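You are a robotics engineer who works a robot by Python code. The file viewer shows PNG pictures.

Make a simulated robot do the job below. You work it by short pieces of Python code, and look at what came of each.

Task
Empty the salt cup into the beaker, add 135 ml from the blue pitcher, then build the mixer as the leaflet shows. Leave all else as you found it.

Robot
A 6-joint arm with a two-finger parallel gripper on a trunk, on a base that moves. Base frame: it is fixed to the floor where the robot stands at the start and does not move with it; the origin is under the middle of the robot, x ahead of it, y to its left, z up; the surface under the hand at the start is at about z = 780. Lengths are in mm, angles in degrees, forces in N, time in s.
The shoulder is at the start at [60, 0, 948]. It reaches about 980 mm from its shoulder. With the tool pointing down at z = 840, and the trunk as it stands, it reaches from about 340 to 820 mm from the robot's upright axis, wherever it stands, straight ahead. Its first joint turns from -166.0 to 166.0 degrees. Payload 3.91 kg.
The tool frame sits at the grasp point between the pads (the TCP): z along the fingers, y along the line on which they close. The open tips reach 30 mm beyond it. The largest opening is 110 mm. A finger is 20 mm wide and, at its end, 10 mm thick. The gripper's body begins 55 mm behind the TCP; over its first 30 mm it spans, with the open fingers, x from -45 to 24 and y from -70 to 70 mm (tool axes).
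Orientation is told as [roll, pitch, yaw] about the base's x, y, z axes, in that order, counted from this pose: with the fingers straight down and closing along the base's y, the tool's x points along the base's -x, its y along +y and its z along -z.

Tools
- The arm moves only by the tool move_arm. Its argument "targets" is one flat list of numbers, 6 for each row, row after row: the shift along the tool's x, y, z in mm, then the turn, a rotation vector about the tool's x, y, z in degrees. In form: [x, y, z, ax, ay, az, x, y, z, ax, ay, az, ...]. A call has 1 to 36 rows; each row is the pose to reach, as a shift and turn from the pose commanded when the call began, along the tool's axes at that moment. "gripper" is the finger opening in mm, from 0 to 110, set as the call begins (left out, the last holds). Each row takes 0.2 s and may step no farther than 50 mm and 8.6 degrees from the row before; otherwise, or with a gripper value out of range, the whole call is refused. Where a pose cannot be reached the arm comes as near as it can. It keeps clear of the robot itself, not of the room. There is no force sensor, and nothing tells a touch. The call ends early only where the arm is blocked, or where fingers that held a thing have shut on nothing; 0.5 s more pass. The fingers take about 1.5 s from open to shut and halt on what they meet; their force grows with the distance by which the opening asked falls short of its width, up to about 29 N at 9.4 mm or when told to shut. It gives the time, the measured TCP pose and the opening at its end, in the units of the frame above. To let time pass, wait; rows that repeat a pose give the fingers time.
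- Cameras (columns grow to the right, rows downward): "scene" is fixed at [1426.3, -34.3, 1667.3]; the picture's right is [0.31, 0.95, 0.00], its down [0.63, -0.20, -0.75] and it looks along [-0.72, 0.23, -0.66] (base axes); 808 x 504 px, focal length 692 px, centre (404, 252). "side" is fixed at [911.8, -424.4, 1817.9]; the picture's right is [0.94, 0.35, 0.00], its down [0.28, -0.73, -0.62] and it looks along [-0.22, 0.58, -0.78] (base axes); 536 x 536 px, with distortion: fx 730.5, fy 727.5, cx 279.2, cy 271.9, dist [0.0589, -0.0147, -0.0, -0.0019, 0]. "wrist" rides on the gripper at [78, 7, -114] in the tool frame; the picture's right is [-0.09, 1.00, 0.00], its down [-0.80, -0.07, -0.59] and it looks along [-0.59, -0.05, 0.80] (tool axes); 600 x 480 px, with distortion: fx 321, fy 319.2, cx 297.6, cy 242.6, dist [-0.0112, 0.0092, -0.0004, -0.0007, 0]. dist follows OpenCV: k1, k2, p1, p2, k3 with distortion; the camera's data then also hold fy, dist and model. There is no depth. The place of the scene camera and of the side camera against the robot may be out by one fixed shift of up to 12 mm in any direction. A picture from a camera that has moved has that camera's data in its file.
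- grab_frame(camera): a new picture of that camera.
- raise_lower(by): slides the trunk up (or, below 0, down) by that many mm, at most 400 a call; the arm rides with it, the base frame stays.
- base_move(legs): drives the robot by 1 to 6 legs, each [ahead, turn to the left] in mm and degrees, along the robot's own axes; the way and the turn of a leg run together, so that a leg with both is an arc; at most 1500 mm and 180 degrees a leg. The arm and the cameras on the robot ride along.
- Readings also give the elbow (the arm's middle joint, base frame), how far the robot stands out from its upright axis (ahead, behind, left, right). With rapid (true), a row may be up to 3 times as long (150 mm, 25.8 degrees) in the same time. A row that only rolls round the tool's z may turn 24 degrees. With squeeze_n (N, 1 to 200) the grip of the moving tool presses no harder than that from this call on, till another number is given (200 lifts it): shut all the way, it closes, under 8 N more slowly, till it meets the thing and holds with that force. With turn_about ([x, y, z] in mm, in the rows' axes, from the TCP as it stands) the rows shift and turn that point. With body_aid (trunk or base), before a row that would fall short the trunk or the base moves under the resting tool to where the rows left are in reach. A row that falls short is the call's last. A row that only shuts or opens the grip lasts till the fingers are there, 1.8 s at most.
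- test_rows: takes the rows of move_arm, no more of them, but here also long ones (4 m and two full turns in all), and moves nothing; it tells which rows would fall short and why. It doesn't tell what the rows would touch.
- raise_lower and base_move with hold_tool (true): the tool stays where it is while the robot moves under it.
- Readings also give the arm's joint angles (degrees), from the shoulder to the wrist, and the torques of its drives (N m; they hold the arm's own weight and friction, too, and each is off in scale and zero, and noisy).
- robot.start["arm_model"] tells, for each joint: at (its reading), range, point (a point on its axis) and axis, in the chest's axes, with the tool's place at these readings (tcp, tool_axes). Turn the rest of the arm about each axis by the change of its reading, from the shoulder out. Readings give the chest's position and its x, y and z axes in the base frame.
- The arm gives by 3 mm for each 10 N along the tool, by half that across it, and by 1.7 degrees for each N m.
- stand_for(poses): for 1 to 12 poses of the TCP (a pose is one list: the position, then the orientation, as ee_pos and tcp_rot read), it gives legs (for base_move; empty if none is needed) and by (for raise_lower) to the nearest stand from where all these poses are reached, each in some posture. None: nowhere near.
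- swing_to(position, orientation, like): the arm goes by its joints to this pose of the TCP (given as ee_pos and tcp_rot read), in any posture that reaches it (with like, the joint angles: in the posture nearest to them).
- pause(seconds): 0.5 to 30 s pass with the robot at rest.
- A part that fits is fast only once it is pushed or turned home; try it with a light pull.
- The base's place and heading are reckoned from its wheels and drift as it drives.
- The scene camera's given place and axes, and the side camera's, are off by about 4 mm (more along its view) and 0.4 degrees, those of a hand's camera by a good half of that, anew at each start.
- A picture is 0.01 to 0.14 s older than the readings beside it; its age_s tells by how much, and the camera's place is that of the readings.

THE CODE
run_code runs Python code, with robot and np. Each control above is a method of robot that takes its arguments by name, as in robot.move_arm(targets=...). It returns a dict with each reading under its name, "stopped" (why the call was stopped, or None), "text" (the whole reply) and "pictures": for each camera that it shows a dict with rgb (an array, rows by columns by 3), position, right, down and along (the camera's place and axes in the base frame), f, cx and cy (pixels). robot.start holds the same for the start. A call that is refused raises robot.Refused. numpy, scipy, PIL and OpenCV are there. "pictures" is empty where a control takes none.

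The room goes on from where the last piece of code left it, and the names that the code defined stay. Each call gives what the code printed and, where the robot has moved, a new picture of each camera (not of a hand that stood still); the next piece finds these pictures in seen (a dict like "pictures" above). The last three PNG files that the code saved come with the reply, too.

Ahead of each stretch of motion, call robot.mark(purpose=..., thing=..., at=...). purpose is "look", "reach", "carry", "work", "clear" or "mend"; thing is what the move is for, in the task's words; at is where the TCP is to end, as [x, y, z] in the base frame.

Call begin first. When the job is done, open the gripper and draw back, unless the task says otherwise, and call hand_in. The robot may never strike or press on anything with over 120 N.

Request:
begin()

```text
The code runs in /workdir/runs/start0.
time_s: 0.0
ee_pos: [466.9, 134.5, 993.5]
tcp_rot: [0.1, 0.0, -0.1]
width: 110.1
joint angles: [-18.3, 6.8, 0.0, 111.3, 0.0, 61.8, 18.2]
joint torques: [-1.59, -12.01, 0.19, -7.67, -0.15, 0.09, 0.27]
elbow: [141.0, 26.8, 1339.8]
trunk travel left (down, up): [-373.0, 237.0]
robot x, y, heading: [-2.0, 3.0, -0.0]
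stands out: [520.0, 260.0, 263.0, 263.0]
chest position: [0.5, 0.9, 946.3]
chest axes: [[1.0, 0.0, -0.0001], [0.0, 1.0, 0.0], [0.0001, 0.0, 1.0]]
at 0 s; pictures: scene, wrist, side
```

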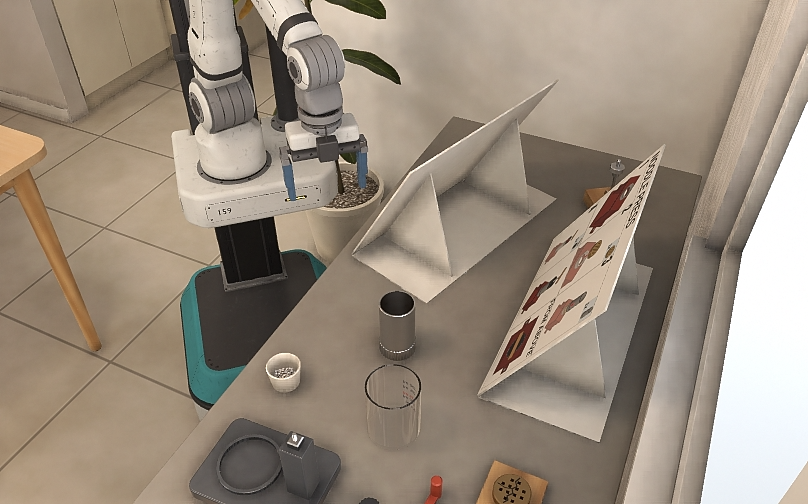

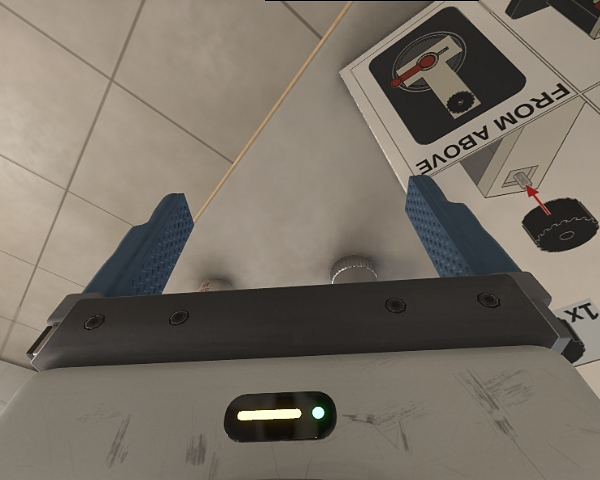

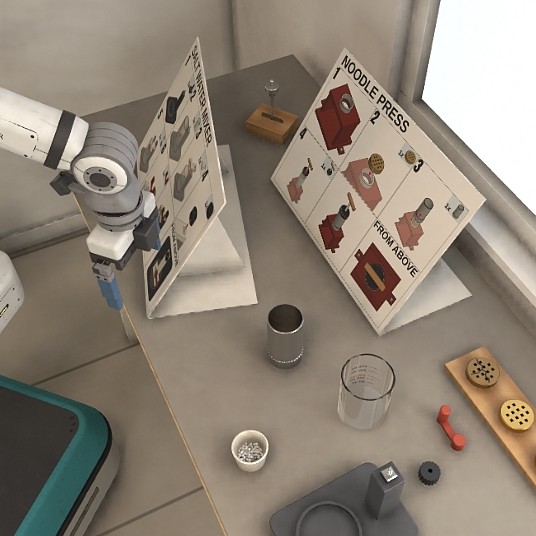

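```python
import cv2, json
from PIL import Image
print(robot.start.keys())
print(robot.start['arm_model'])
print(robot.start['text'])
P=robot.start['pictures']
for k,v in P.items():
    print(k,{a:b for a,b in v.items() if a!='rgb'})
def save(img,name,box=None,s=2):
    if isinstance(img,dict): img=img['rgb']
    if box: img=img[box[1]:box[3],box[0]:box[2]]
    im=cv2.resize(np.ascontiguousarray(img),None,fx=s,fy=s,interpolation=cv2.INTER_CUBIC)
    Image.fromarray(im).save(name)
save(P['scene'],'a.png',s=2)
save(P['side'],'b.png',s=2.5)
save(P['wrist'],'c.png',s=2)
```

```text
dict_keys(['stopped', 'text', 'time_s', 'ee_pos', 'tcp_rot', 'width', 'joint angles', 'joint torques', 'elbow', 'trunk travel left (down, up)', 'robot x, y, heading', 'stands out', 'chest position', 'chest axes', 'pictures', 'arm_model'])
{'at': [-18.25, 6.84, 0.0, 111.34, 0.01, 61.83, 18.25], 'range': [[-164.0, 164.0], [-84.0, 118.0], [0.0, 0.0], [2.0, 147.0], [-164.0, 164.0], [-115.0, 115.0], [-172.0, 172.0]], 'point': [[59.9, 0.0, -159.8], [59.9, 0.0, 0.2], [73.5, 4.4, 119.3], [140.8, 26.6, 392.8], [256.8, 64.9, 370.3], [467.5, 134.4, 251.5], [467.5, 134.4, 181.5]], 'axis': [[0.0001, 0.0, -1.0], [-0.3132, 0.9497, 0.0], [0.0, 0.0, 0.0], [-0.3132, 0.9497, 0.0], [0.8372, 0.2761, -0.4721], [-0.3131, 0.9497, 0.0001], [0.0, 0.0001, -1.0]], 'slides': [False, False, False, False, False, False, False], 'tcp': [467.5, 134.4, 46.5], 'tool_axes': [[-1.0, -0.0001, 0.0], [-0.0001, 1.0, 0.0001], [0.0, 0.0001, -1.0]]}
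time_s: 0.0
ee_pos: [466.9, 134.5, 993.5]
tcp_rot: [0.1, 0.0, -0.1]
width: 110.1
joint angles: [-18.3, 6.8, 0.0, 111.3, 0.0, 61.8, 18.2]
joint torques: [-1.59, -12.01, 0.19, -7.67, -0.15, 0.09, 0.27]
elbow: [141.0, 26.8, 1339.8]
trunk travel left (down, up): [-373.0, 237.0]
robot x, y, heading: [-2.0, 3.0, -0.0]
stands out: [520.0, 260.0, 263.0, 263.0]
chest position: [0.5, 0.9, 946.3]
chest axes: [[1.0, 0.0, -0.0001], [0.0, 1.0, 0.0], [0.0001, 0.0, 1.0]]
scene {'position': array([1426.3,  -34.3, 1667.3]), 'right': array([0.3054, 0.9522, 0.    ]), 'down': array([ 0.6278, -0.2013, -0.7519]), 'along': array([-0.716 ,  0.2296, -0.6593]), 'f': 692.4, 'cx': 404.0, 'cy': 252.0, 'age_s': 0.055}
wrist {'position': array([ 389.6,  140.8, 1105.7]), 'right': array([ 0.0871,  0.9962, -0.0011]), 'down': array([ 0.8004, -0.0694,  0.5955]), 'along': array([ 0.5931, -0.0526, -0.8034]), 'f': 321.0, 'cx': 297.6, 'cy': 242.6, 'fy': 319.2, 'dist': array([-0.0112,  0.0092, -0.0004, -0.0007,  0.    ]), 'model': 'radial', 'age_s': 0.027}
side {'position': array([ 911.8, -424.4, 1817.9]), 'right': array([0.9361, 0.3517, 0.    ]), 'down': array([ 0.2753, -0.7327, -0.6224]), 'along': array([-0.2189,  0.5826, -0.7827]), 'f': 730.5, 'cx': 279.2, 'cy': 271.9, 'fy': 727.5, 'dist': array([ 0.0589, -0.0147, -0.    , -0.0019,  0.    ]), 'model': 'radial', 'age_s': 0.068}
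at 0 s; pictures: a.png, b.png, c.png
```

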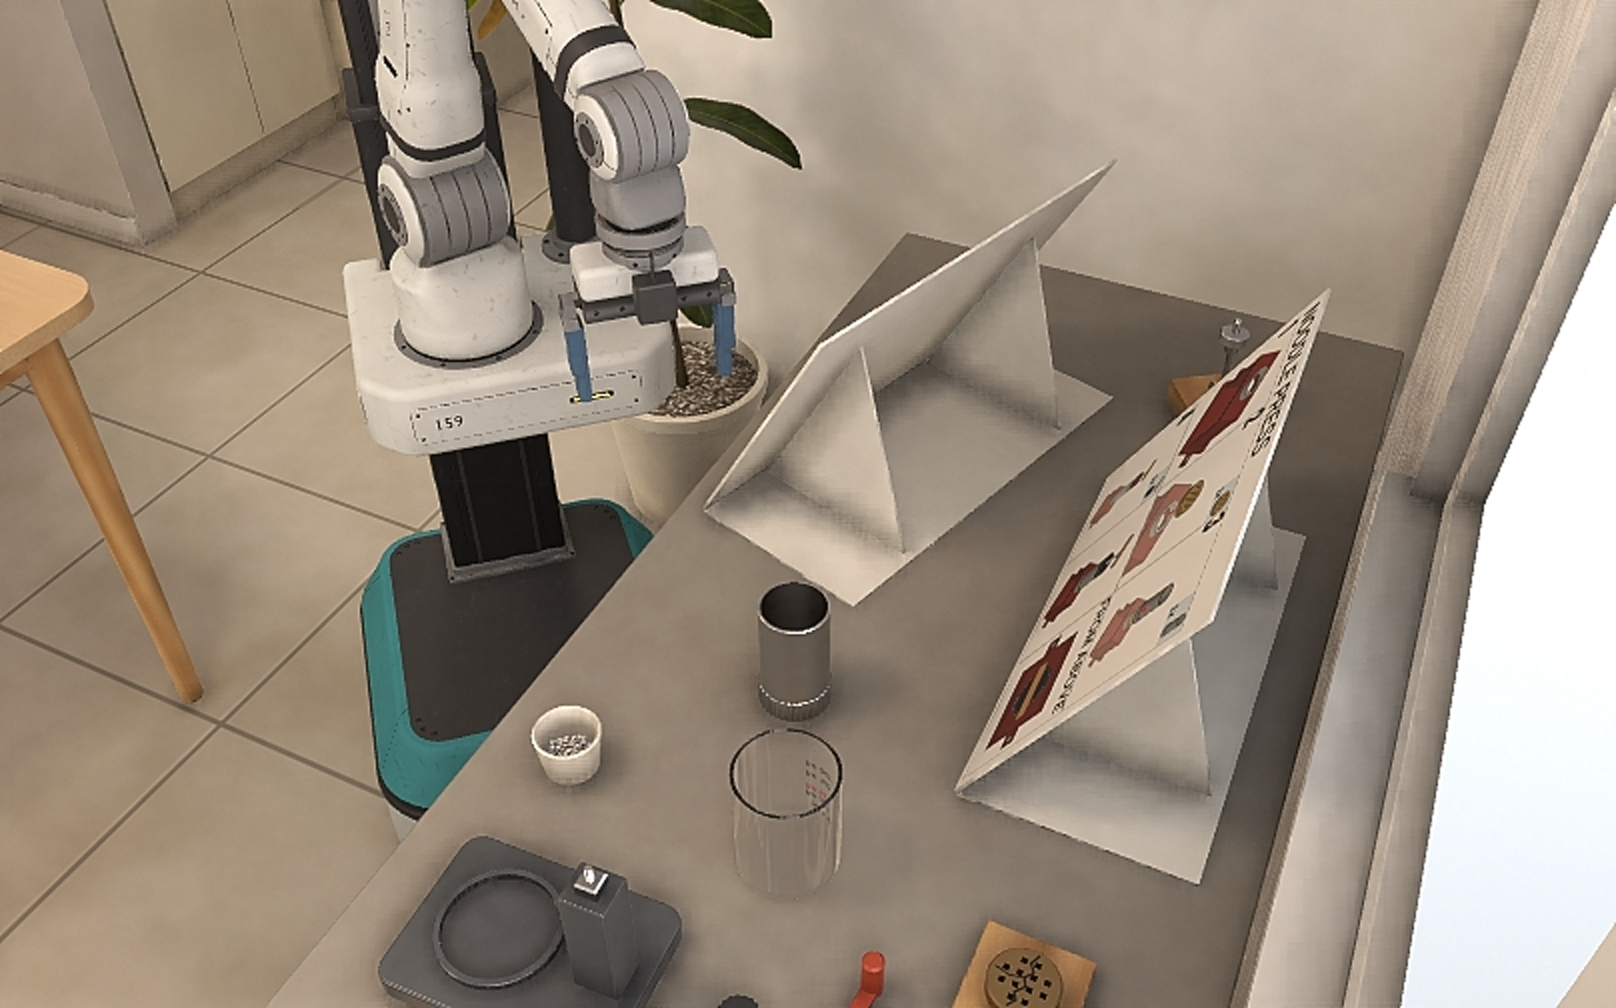

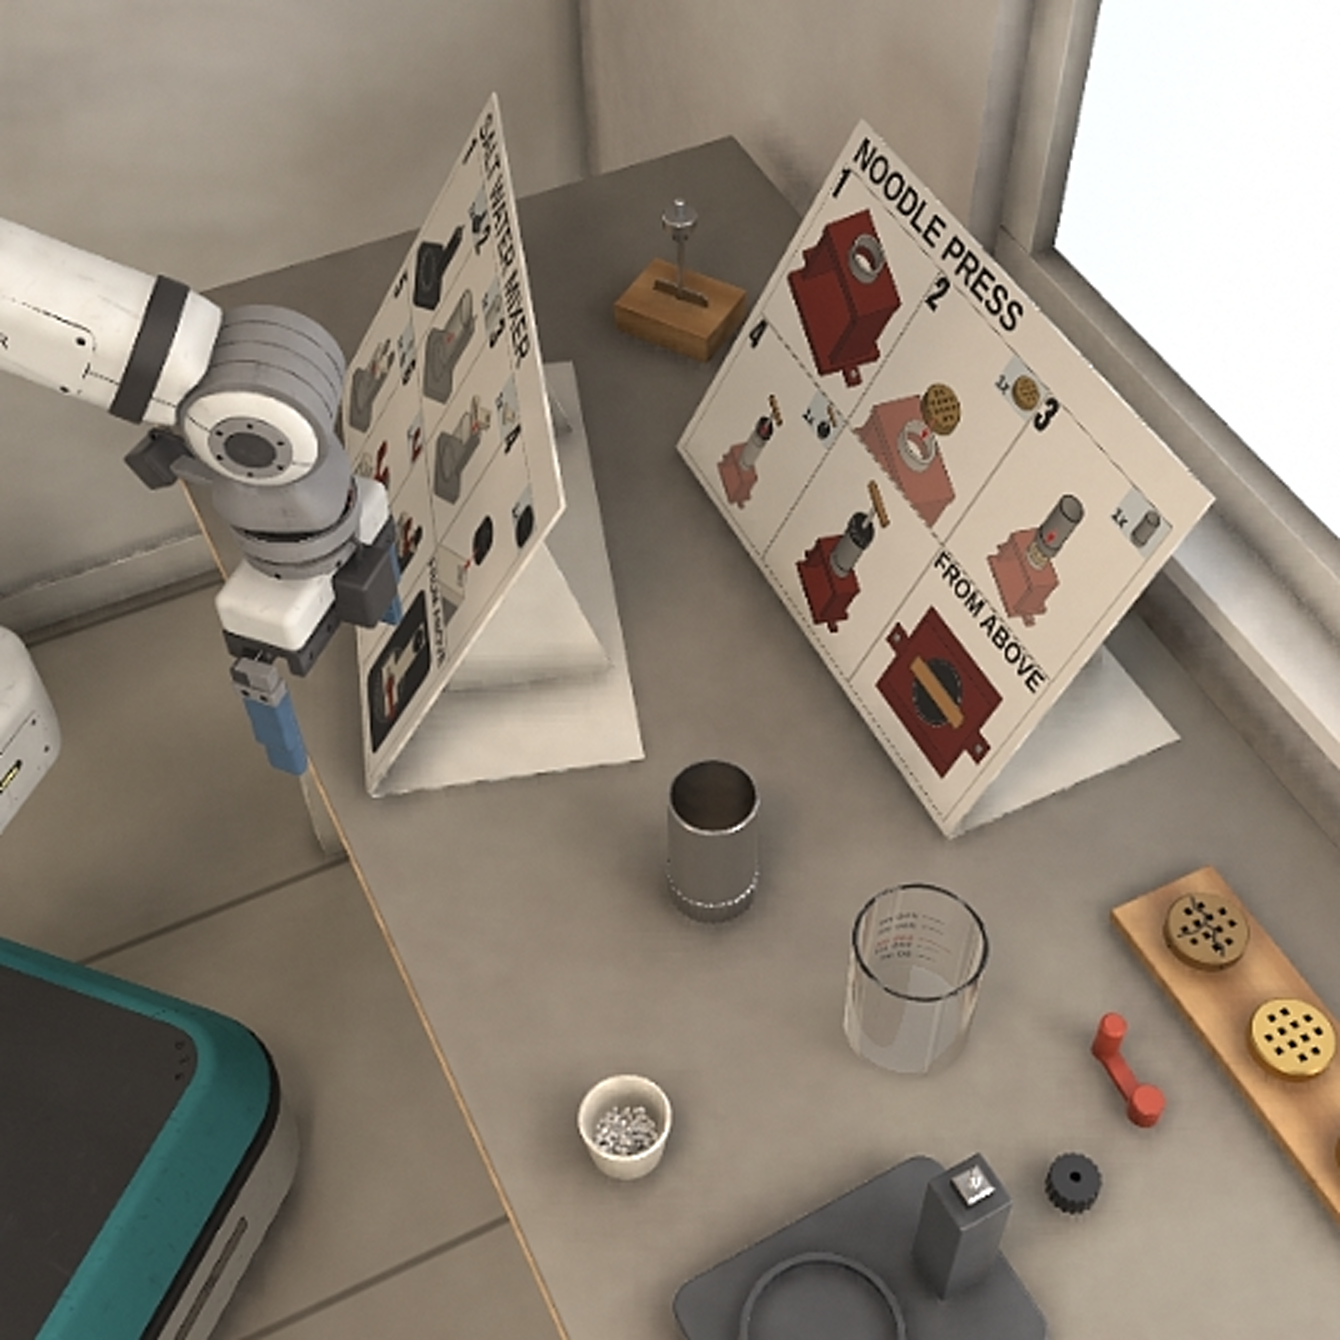

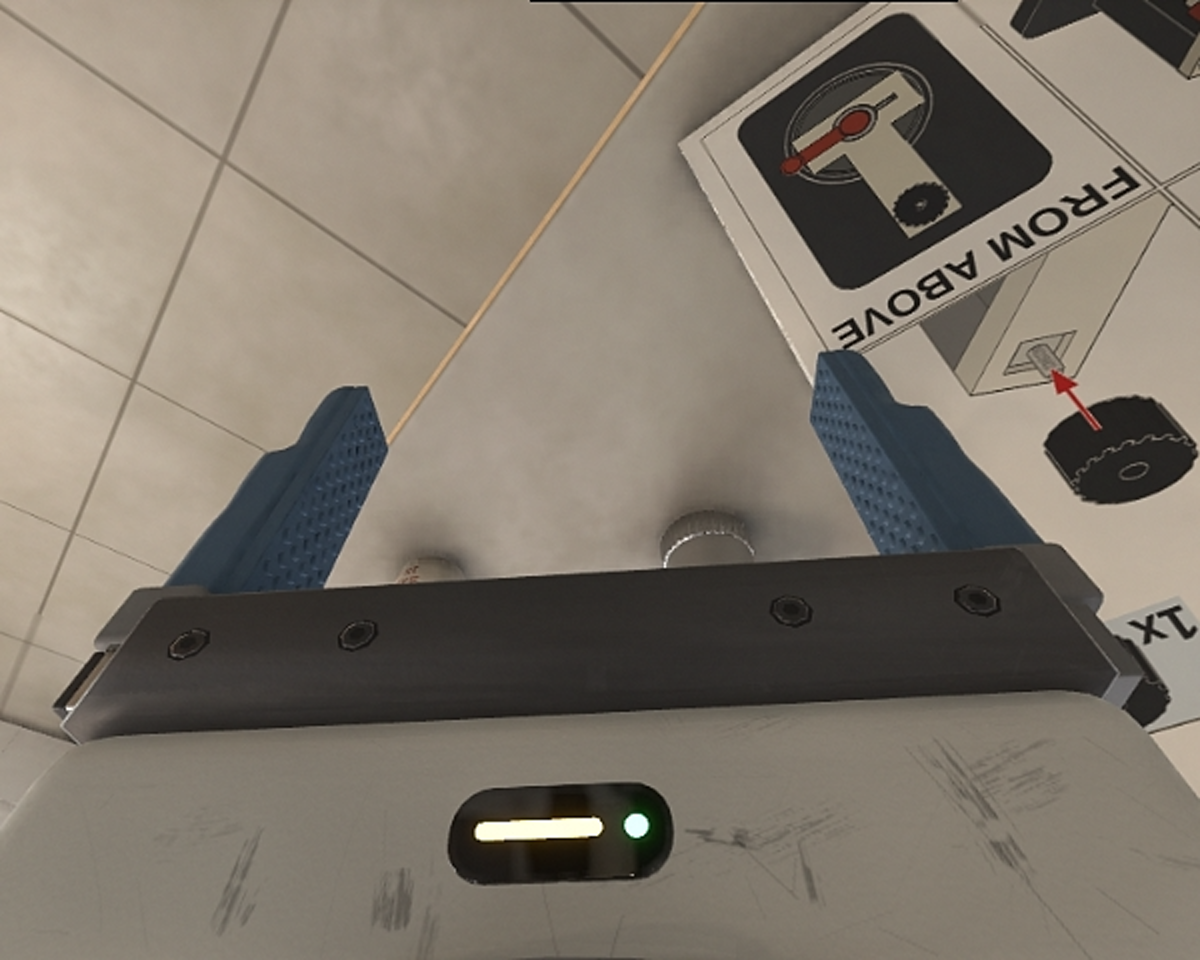

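```python
from scipy.spatial.transform import Rotation as Rot
np.set_printoptions(precision=1,suppress=True,linewidth=160)
def K_(c): return np.array([[c['f'],0,c['cx']],[0,c.get('fy',c['f']),c['cy']],[0,0,1.]])
def D_(c): return np.array(c.get('dist',np.zeros(5)),float)
def Rc(c): return np.array([c['right'],c['down'],c['along']],float)
def ray(c,u,v):
    p=cv2.undistortPoints(np.array([[[u,v]]],float),K_(c),D_(c))[0,0]
    d=Rc(c).T@np.array([p[0],p[1],1.]); return np.array(c['position'],float),d/np.linalg.norm(d)
def onz(c,u,v,z):
    o,d=ray(c,u,v); return o+d*(z-o[2])/d[2]
def proj(c,X):
    X=np.atleast_2d(np.array(X,float)); Xc=(X-c['position'])@Rc(c).T
    p,_=cv2.projectPoints(Xc,np.zeros(3),np.zeros(3),K_(c),D_(c)); return p[:,0,:].squeeze()
def tri(*obs):
    A=np.zeros((3,3));b=np.zeros(3);rs=[ray(*o) for o in obs]
    for o,d in rs:
        M=np.eye(3)-np.outer(d,d);A+=M;b+=M@o
    X=np.linalg.solve(A,b)
    return X,[round(float(np.linalg.norm(np.cross(X-o,d))),1) for o,d in rs]
sc,sd,w0=P['scene'],P['side'],P['wrist']
def T(a,b): return tri((sc,a[0]/2-.25,a[1]/2-.25),(sd,b[0]/2.5-.3,b[1]/2.5-.3))
for n,a,b in [('leaf1 bl',(706,511),(370,796)),('leaf1 back',(853,605),(645,758)),('leaf1 top near',(820,343),(564,505)),('leaf1 top far',(1115,160),(495,93)),
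 ('leaf2 bl',(957,792),(948,838)),('leaf2 back',(1199,884),(1180,740)),('leaf2 top near',(1211,623),(1215,497)),('leaf2 top far',(1329,289),(863,120)),
 ('tube top',(795,607),(714,797)),('beaker top',(786,773),(920,941)),('salt top',(567,732),(625,1116)),('post top',(590,880),(973,1186)),('paddle top',(1236,321),(680,202)),('crank handle',(874,960),(1113,1023)),('table corner',(1402,352),(733,136)),('die',(1024,978),(1208,927))]:
    print(n,*T(a,b))
print('edge',[onz(sd,u/2.5,v/2.5,780) for u,v in [(565,1338),(350,862),(190,500)]],[onz(sc,u/2,v/2,780) for u,v in [(270,1005),(908,233),(1402,352),(1235,1005)]])
print('edge w',onz(w0,350,5,780),onz(w0,195,220,780), onz(w0,340,72,780))
```

```text
leaf1 bl [443.9 175.4 780. ] [2.4, 2.4]
leaf1 back [611.5 267.7 785.3] [1.5, 1.5]
leaf1 top near [ 575.4  246.9 1047.3] [1.9, 1.9]
leaf1 top far [ 365.4  611.8 1043.5] [1.2, 1.2]
leaf2 bl [827.8 278.8 783.1] [1.4, 1.4]
leaf2 back [958.  418.3 780.6] [1.3, 1.3]
leaf2 top near [ 930.4  388.8 1042. ] [0.4, 0.4]
leaf2 top far [ 624.1  675.4 1043.5] [1.5, 1.5]
tube top [691.2 189.1 884.1] [1.8, 1.8]
beaker top [840.2 136.6 879.2] [0.6, 0.6]
salt top [707.1  -2.1 821.1] [1.0, 1.0]
post top [908.6 -13.6 913.7] [1.2, 1.2]
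paddle top [468.7 712.6 905.8] [1.3, 1.3]
crank handle [961.1 161.3 814.7] [0.5, 0.5]
table corner [418.4 981.9 778.5] [0.7, 0.7]
die [1002.4  253.7  809.4] [1.4, 1.4]
edge [array([ 718.4, -121. ,  780. ]), array([458.4, 119.4, 780. ]), array([185.9, 377.4, 780. ])] [array([ 847.5, -237.4,  780. ]), array([ 11.2, 550.9, 780. ]), array([420.3, 981.2, 780. ]), array([1050.3,  394.8,  780. ])]
edge w [392.2 183.3 780. ] [585.6  -0.3 780. ] [440.7 174.7 780. ]
at 0 s; pictures: none, as the robot has not moved
```

```python
def grab(cam,n=1):
    fr=[robot.grab_frame(camera=cam)['pictures'][cam] for i in range(n)]
    c=dict(fr[-1]); c['rgb']=np.mean([f['rgb'].astype(float) for f in fr],0).round().astype(np.uint8); return c
r=robot.grab_frame(camera='side'); print(r['text'])
sd=grab('side',4); sc=grab('scene',4)
print(np.abs(sd['rgb'].astype(int)-P['side']['rgb']).mean())
def rect(c,o,ex,ey,w,h,s=3):
    xs,ys=np.meshgrid(np.arange(int(w*s))/s,np.arange(int(h*s))/s)
    X=np.array(o)+xs[...,None]*ex+ys[...,None]*ey
    p=proj(c,X.reshape(-1,3)).reshape(xs.shape+(2,)).astype(np.float32)
    return cv2.remap(c['rgb'],p[...,0],p[...,1],cv2.INTER_CUBIC)
def un(v): v=np.array(v,float); return v/np.linalg.norm(v)
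L0=np.array([365.4,611.8,1044.5]); Lx=un(np.array([575.4,246.9,1044.5])-L0); Ly=un(np.array([443.9,175.4,780])-[575.4,246.9,1046])
Image.fromarray(rect(sd,L0,Lx,Ly,422,305)).save('a.png')
save(sd,'b.png',(220,330,536,536),5)
save(sd,'c.png',(230,60,320,160),10)
print(robot.grab_frame(camera='side')['text'])
```

```text
taken
0.6755657347590406
taken
at 0 s; pictures: a.png, b.png, c.png
```

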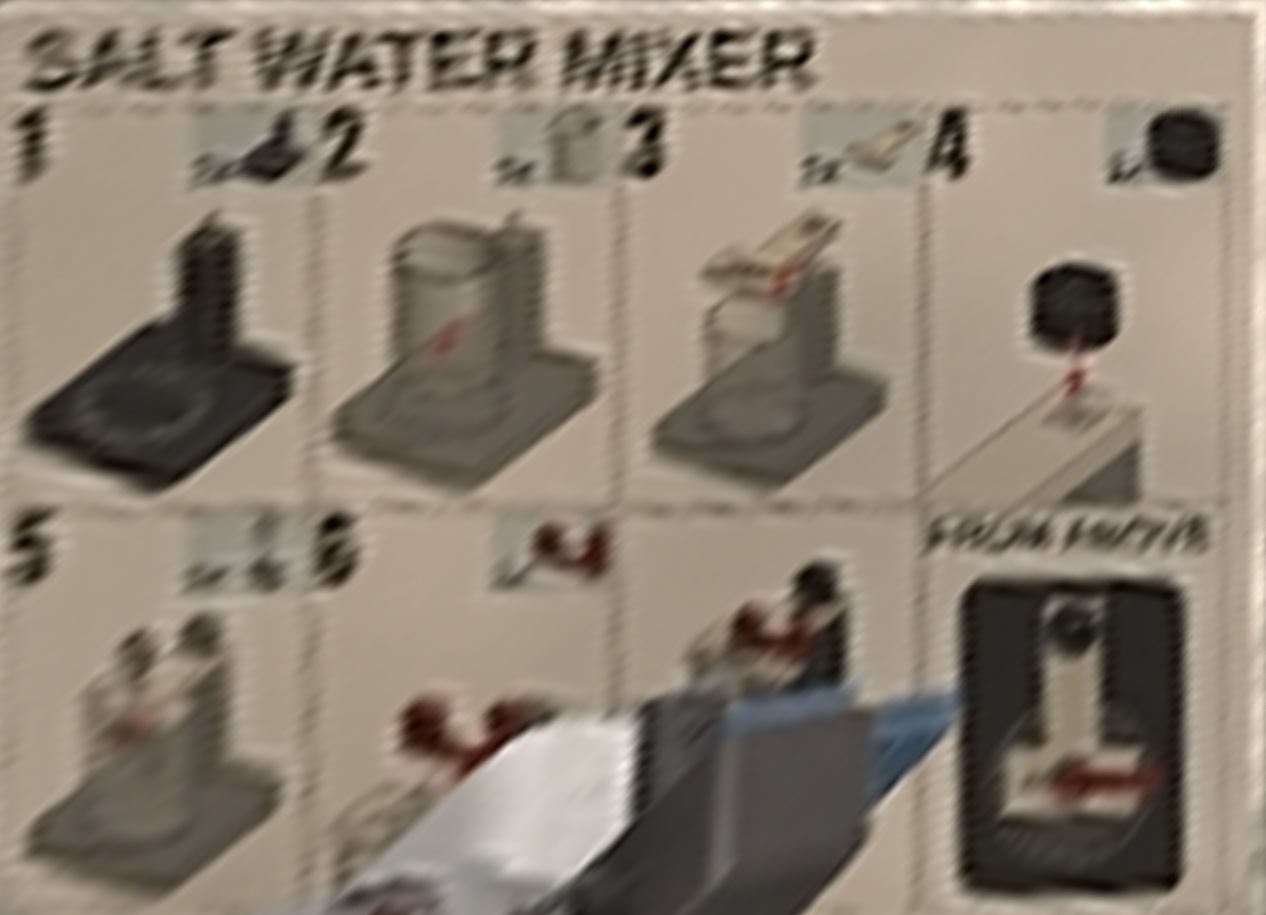

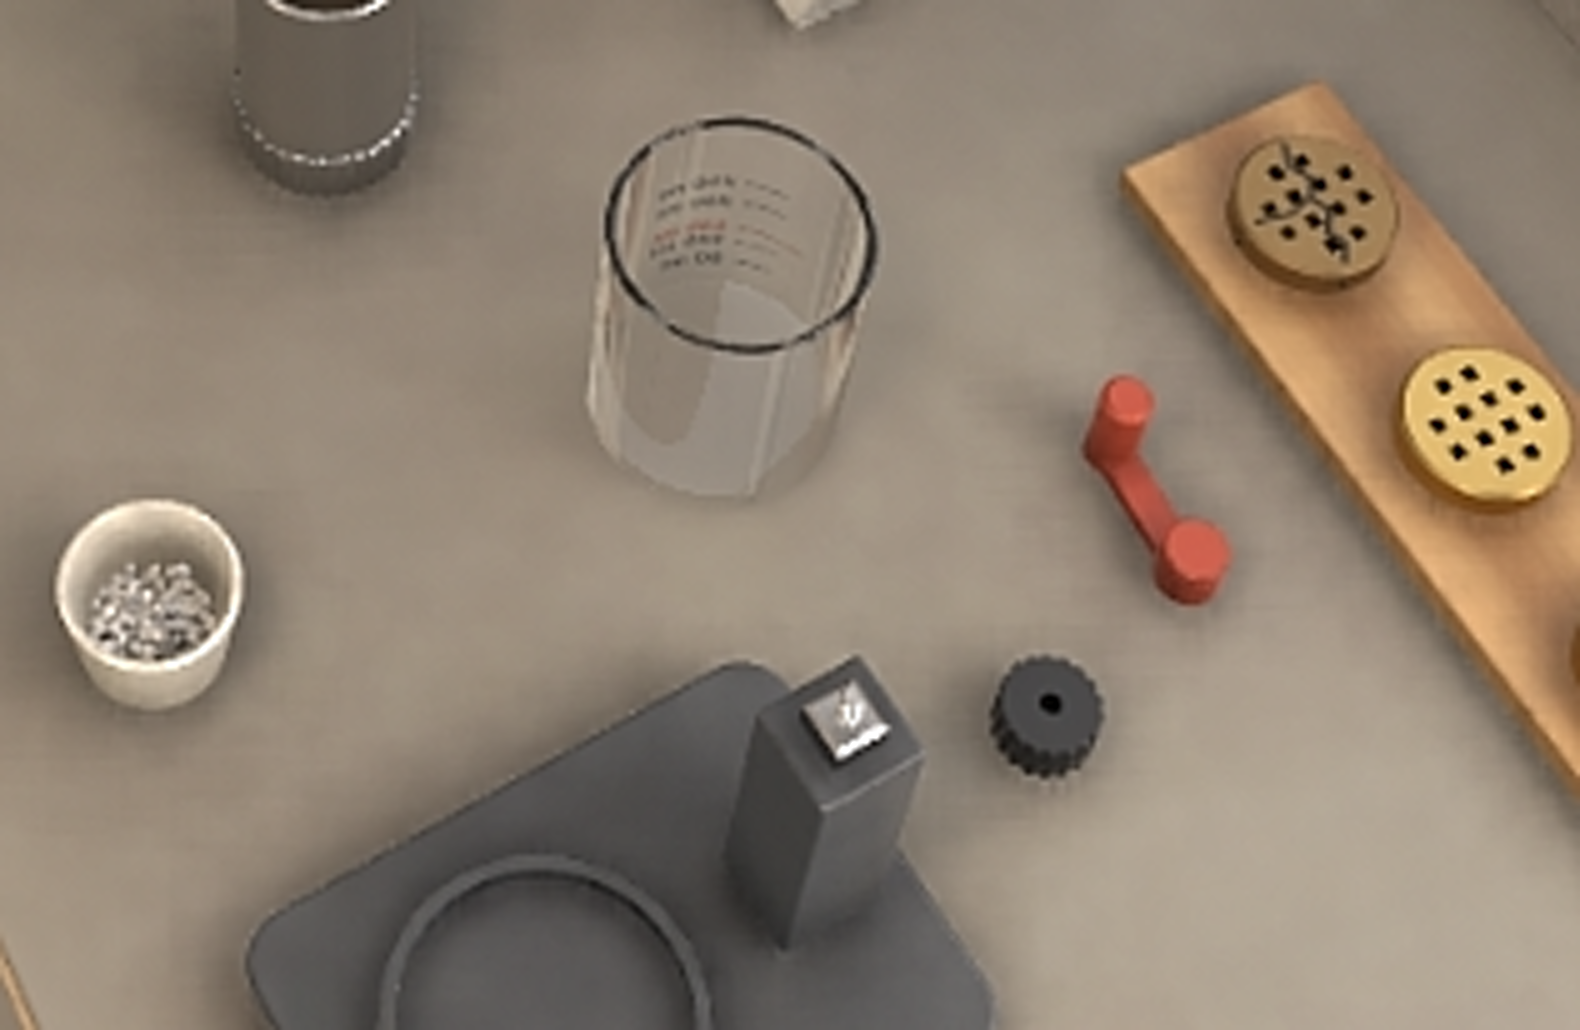

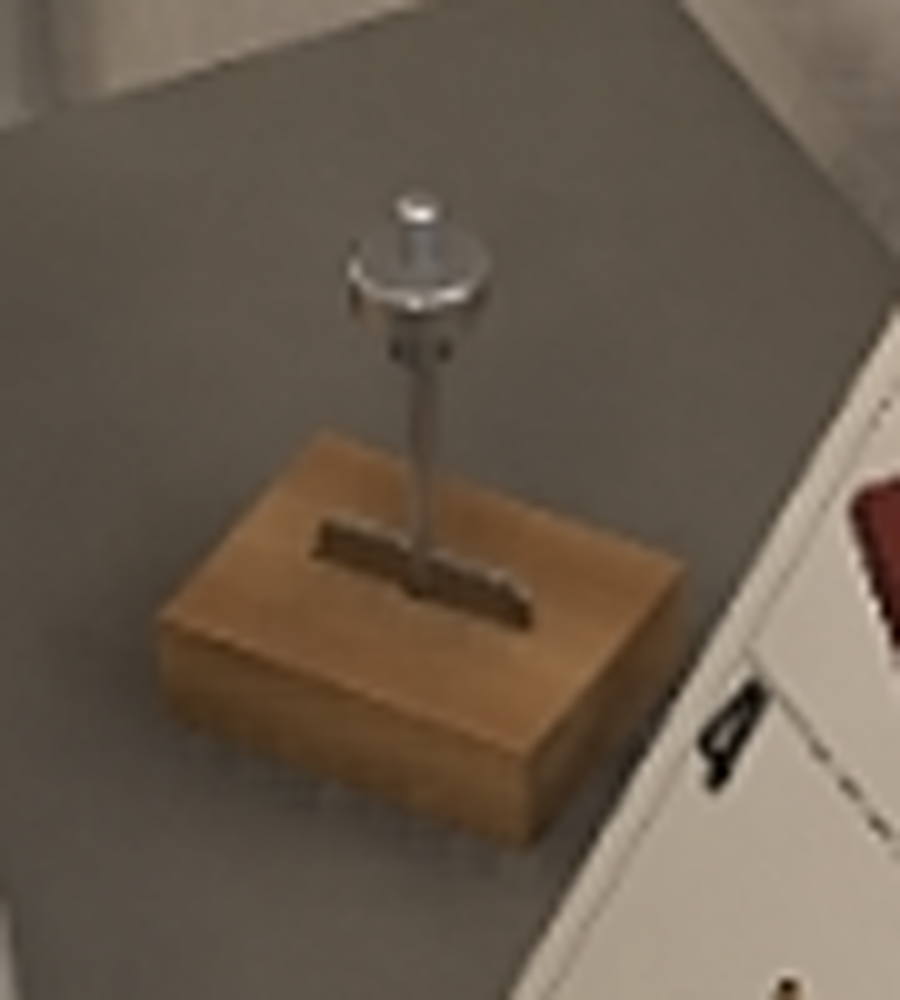

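```python
from scipy.optimize import least_squares
from scipy.spatial.transform import Slerp
AM=robot.start['arm_model']
Q0=np.array(AM['at']); QR=np.array(AM['range']); AP=np.array(AM['point']); AA=np.array(AM['axis'])
R0=np.diag([-1.,1,-1])
def RPY(r,p,y): return Rot.from_euler('xyz',[r,p,y],degrees=True).as_matrix()@R0
def rpy(R): return Rot.from_matrix(R@R0.T).as_euler('xyz',degrees=True)
def RV(ax,deg): return Rot.from_rotvec(un(ax)*np.radians(deg)).as_matrix()
def fk(q):
    R=np.eye(3);t=np.zeros(3);pts=[]
    for i in range(7):
        pts.append(R@AP[i]+t)
        if i==2: continue
        Ri=RV(AA[i],q[i]-Q0[i]); t=t+R@(AP[i]-Ri@AP[i]); R=R@Ri
    return R@np.array(AM['tcp'])+t, R@np.array(AM['tool_axes']).T, np.array(pts)
ST={'r':robot.start,'p':np.array(robot.start['ee_pos']),'R':RPY(*robot.start['tcp_rot'])}
def chest(r=None):
    r=r or ST['r']; return np.array(r['chest position']),np.array(r['chest axes']).T
IDX=[0,1,3,4,5,6]
def ik(p,R,q0=None,ch=None):
    cp,cR=ch or chest(); q0=np.array(ST['r']['joint angles'] if q0 is None else q0,float)
    pl=cR.T@(np.array(p)-cp); Rl=cR.T@R
    def f(x):
        q=np.zeros(7);q[IDX]=x;a,B,_=fk(q); return np.r_[a-pl,Rot.from_matrix(B@Rl.T).as_rotvec()*300]
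    s=least_squares(f,np.clip(q0[IDX],QR[IDX,0]+.01,QR[IDX,1]-.01),bounds=(QR[IDX,0],QR[IDX,1]))
    q=np.zeros(7);q[IDX]=s.x; return q,np.linalg.norm(s.fun)
def show(r):
    print('t',r['time_s'],'pos',r['ee_pos'],'rot',r['tcp_rot'],'w',r['width'],'stop',r['stopped'],'\n q',r['joint angles'],'tq',r['joint torques'])
def ang(A,B): return np.degrees(Rot.from_matrix(A.T@B).magnitude())
def interp(wps,step=40,astep=7.5,start=None):
    p,R=start or (ST['p'],ST['R']); out=[]
    for w in wps:
        p2=np.array(w[0],float); R2=R if w[1] is None else w[1]; st=w[2] if len(w)>2 else step; ast=w[3] if len(w)>3 else astep
        n=max(1,int(np.ceil(max(np.linalg.norm(p2-p)/st,ang(R,R2)/ast)-1e-6)))
        rv=Rot.from_matrix(R.T@R2).as_rotvec()
        for i in range(1,n+1): out.append((p+(p2-p)*i/n,R@Rot.from_rotvec(rv*i/n).as_matrix()))
        p,R=p2,R2
    return out
def rows(poses):
    p,R=ST['p'],ST['R']
    return [float(x) for a,B in poses for x in np.r_[R.T@(a-p),Rot.from_matrix(R.T@B).as_rotvec(degrees=True)]]
def sync(r):
    ST['r']=r; ST['p']=np.array(r['ee_pos'],float); ST['R']=RPY(*r['tcp_rot'])
def run(poses,quiet=False,**kw):
    for i in range(0,len(poses),36):
        c=poses[i:i+36]; r=robot.move_arm(targets=rows(c),**kw); ST['r']=r
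        if r['stopped'] or np.linalg.norm(np.array(r['ee_pos'])-c[-1][0])>12:
            print('!!',r['text']); sync(r); return r
        ST['p'],ST['R']=c[-1]
    if not quiet: show(r)
    return r
def go(*wps,step=40,astep=7.5,**kw): return run(interp(wps,step,astep),**kw)
eS=un([0.727,-0.686,0]); eT=np.array([-eS[1],eS[0],0]); eZ=np.array([0,0,1.])
def st(X): X=np.array(X); return np.stack([X@eS,X@eT,X@eZ],-1)
p=[500,-60,1150];R=RPY(0,-28,-28)
print(ik(p,R))
robot.mark(purpose='look',thing='blue pitcher and mixer parts',at=p)
r=go((p,R)); print(r['text'], r['pictures'].keys())
```

```text
(array([  2.5,  -7.8,   0. , 106.2, -14. ,  56.7,  30.6]), np.float64(2.1637609068847637e-13))
t 1.9 pos [500.8, -61.1, 1153.9] rot [0.3, -28.0, -27.8] w 110.1 stop None 
 q [2.7, -7.8, 0.0, 105.8, -13.5, 57.0, 30.0] tq [-1.97, -7.73, 0.75, -8.52, -0.46, -0.58, 0.3]
time_s: 1.9
ee_pos: [500.8, -61.1, 1153.9]
tcp_rot: [0.3, -28.0, -27.8]
width: 110.1
joint angles: [2.7, -7.8, 0.0, 105.8, -13.5, 57.0, 30.0]
joint torques: [-1.97, -7.73, 0.75, -8.52, -0.46, -0.58, 0.3]
elbow: [42.9, 2.6, 1350.2]
joints allow a turn about the tool's z of: [140.0, -200.0]
trunk travel left (down, up): [-373.0, 237.0]
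robot x, y, heading: [-2.0, 3.0, -0.0]
stands out: [550.0, 260.0, 263.0, 263.0]
chest position: [0.6, 1.1, 946.3]
chest axes: [[1.0, 0.0, -0.0002], [0.0, 1.0, -0.0002], [0.0002, 0.0002, 1.0]] dict_keys([])
at 2 s; pictures: scene, wrist, side
```

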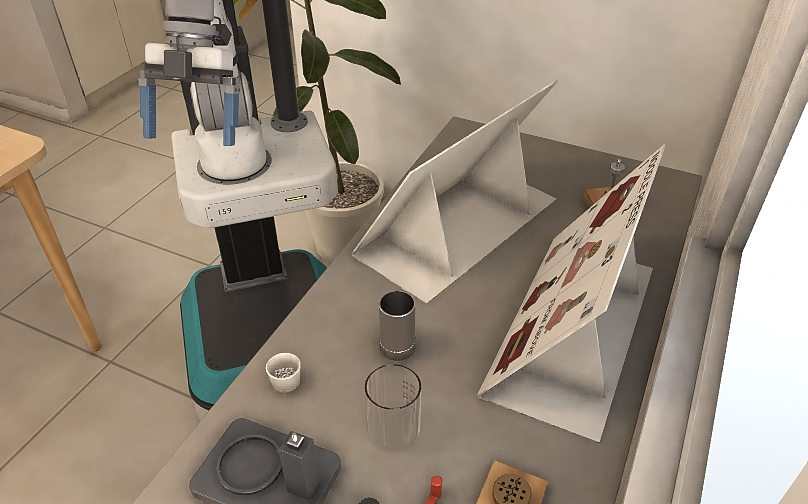

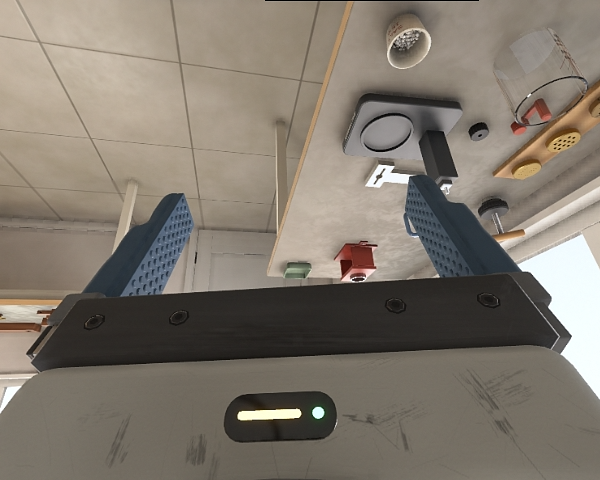

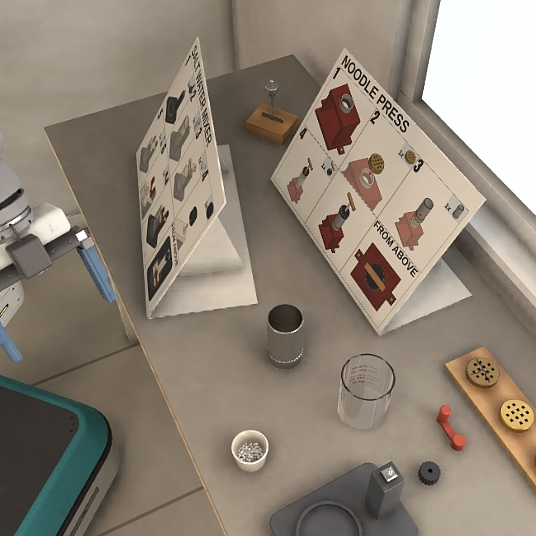

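```python
w1=grab('wrist',3); sd=grab('side',3); sc=grab('scene',3)
save(w1,'a.png',(260,0,600,300),4)
Image.fromarray(rect(sd,L0,Lx,Ly,422,305)).save('b.png')
Image.fromarray(rect(w0,L0+Lx*200,Lx,Ly,230,310,4)).save('c.png')
for n,u,v,z in [('T',380,176,785),('pitcher',412,222,830),('press',356,252,780),('green',297,266,780),('end',268,276,780),('leg',281,122,0),('leg2',133,183,0),('plunger',492,205,790)]:
    X=onz(w1,u,v,z);print(n,X,st(X))
print(st(onz(sc,95,348,0)),st(onz(sc,45,148,750)),st(onz(sc,0,125,750)),st(onz(sc,0,180,750)), st(onz(sd,131,340,0)))
print(st(onz(sc,343,185,300)))
```

```text
T [ 987.5 -134.6  785. ] [810.6 579.9 785. ]
pitcher [1160.  -117.5  830. ] [924.4 710.7 830. ]
press [1358.4 -348.4  780. ] [1227.1  678.9  780. ]
green [1341.2 -576.7  780. ] [1371.2  501.   780. ]
end [1360. -725.  780.] [1486.7  406.   780. ]
leg [1356.9 -638.1    0. ] [1424.8  467.1    0. ]
leg2 [ 1237.7 -1651.4     0. ] [2033.6 -351.6    0. ]
plunger [1275.    68.2  790. ] [880.5 924.6 790. ]
[ 180.1 -547.5    0. ] [ 147.6 -447.8  750. ] [ 118.4 -634.7  750. ] [ 289.8 -435.7  750. ] [-304.6  446.7    0. ]
[-565.9  -51.7  300. ]
at 2 s; pictures: a.png, b.png, c.png
```

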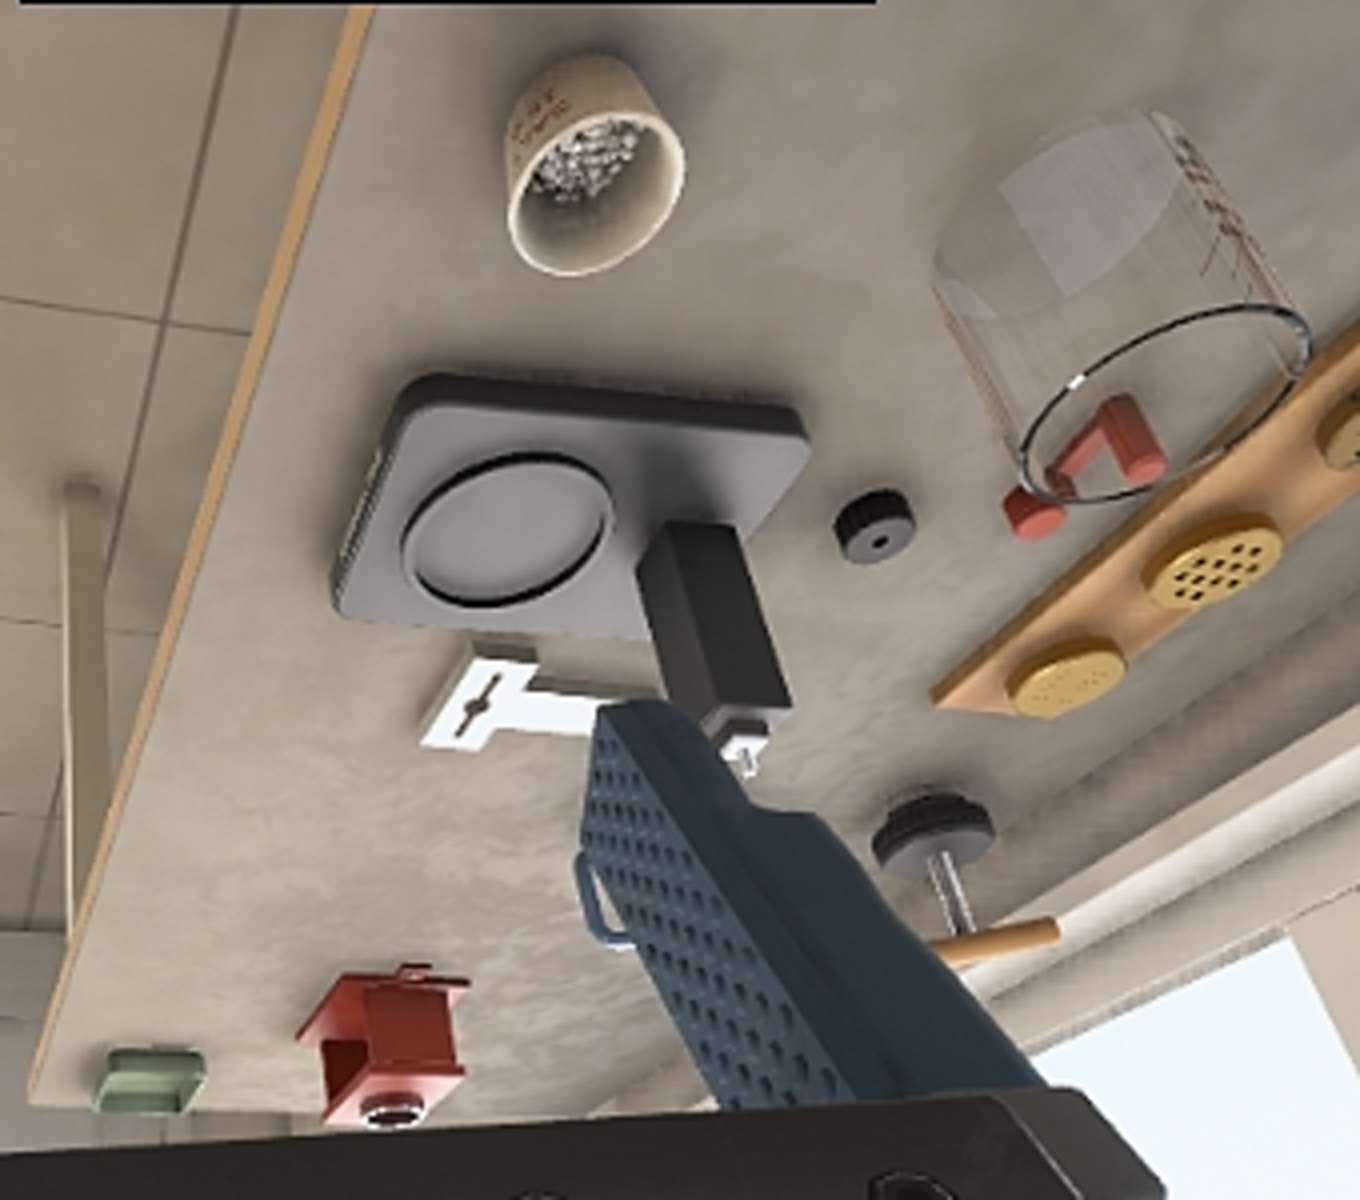

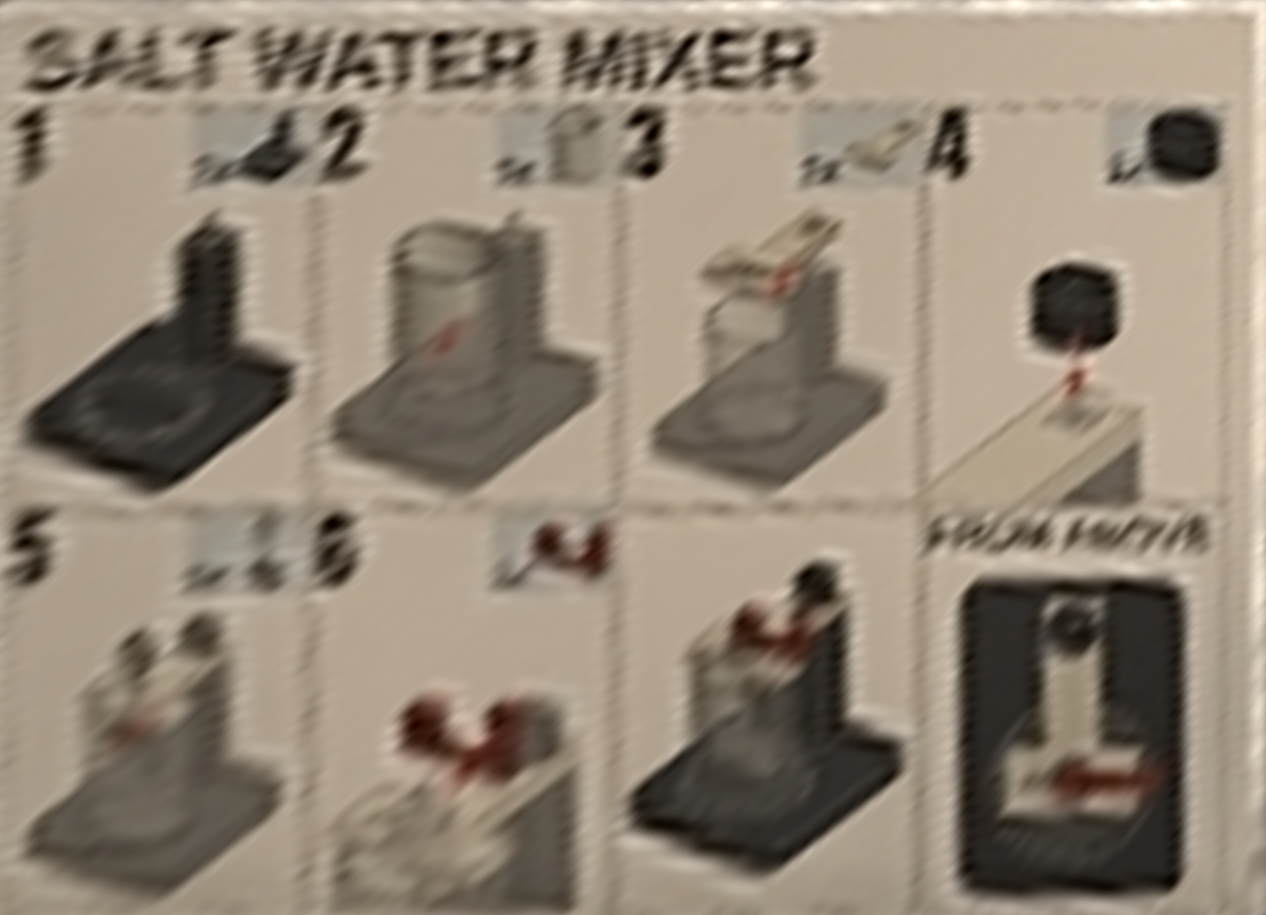

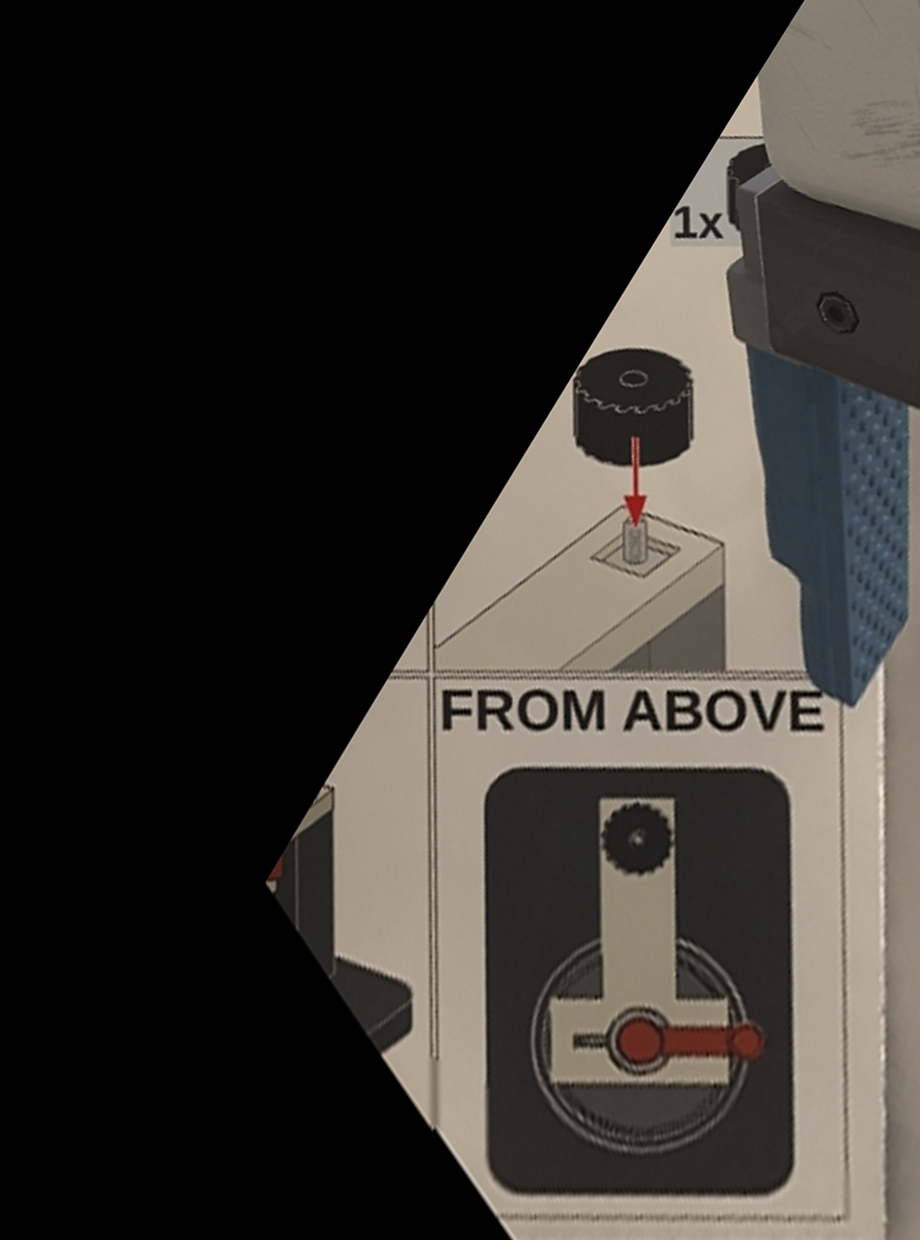

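```python
def W(s,t,z): return s*eS+t*eT+z*eZ
H=np.degrees(np.arctan2(eS[1],eS[0])); print(H)
robot.mark(purpose='reach',thing='salt cup',at=[707,-2,812])
r=robot.base_move(legs=[[278,H],[410,0]]); print(r['text']); sync(r)
print(st(r['ee_pos']),st(r['chest position']))
```

```text
-43.33795611123851
time_s: 7.1
ee_pos: [832.7, -786.1, 1153.5]
tcp_rot: [-0.4, -28.1, -73.4]
width: 110.1
joint angles: [2.5, -7.8, 0.0, 105.9, -14.1, 57.0, 30.4]
joint torques: [-1.53, -6.95, 0.21, -8.39, -0.44, -0.42, 0.26]
elbow: [554.8, -414.7, 1349.3]
trunk travel left (down, up): [-373.0, 237.0]
robot x, y, heading: [527.0, -382.8, -45.7]
stands out: [550.0, 260.0, 263.0, 263.0]
chest position: [526.3, -385.5, 947.9]
chest axes: [[0.6987, -0.7154, -0.0006], [0.7154, 0.6987, 0.0], [0.0004, -0.0004, 1.0]]
[1145.1   -0.3 1153.5] [647.4  80.8 947.9]
at 7 s; pictures: scene, wrist, side
```

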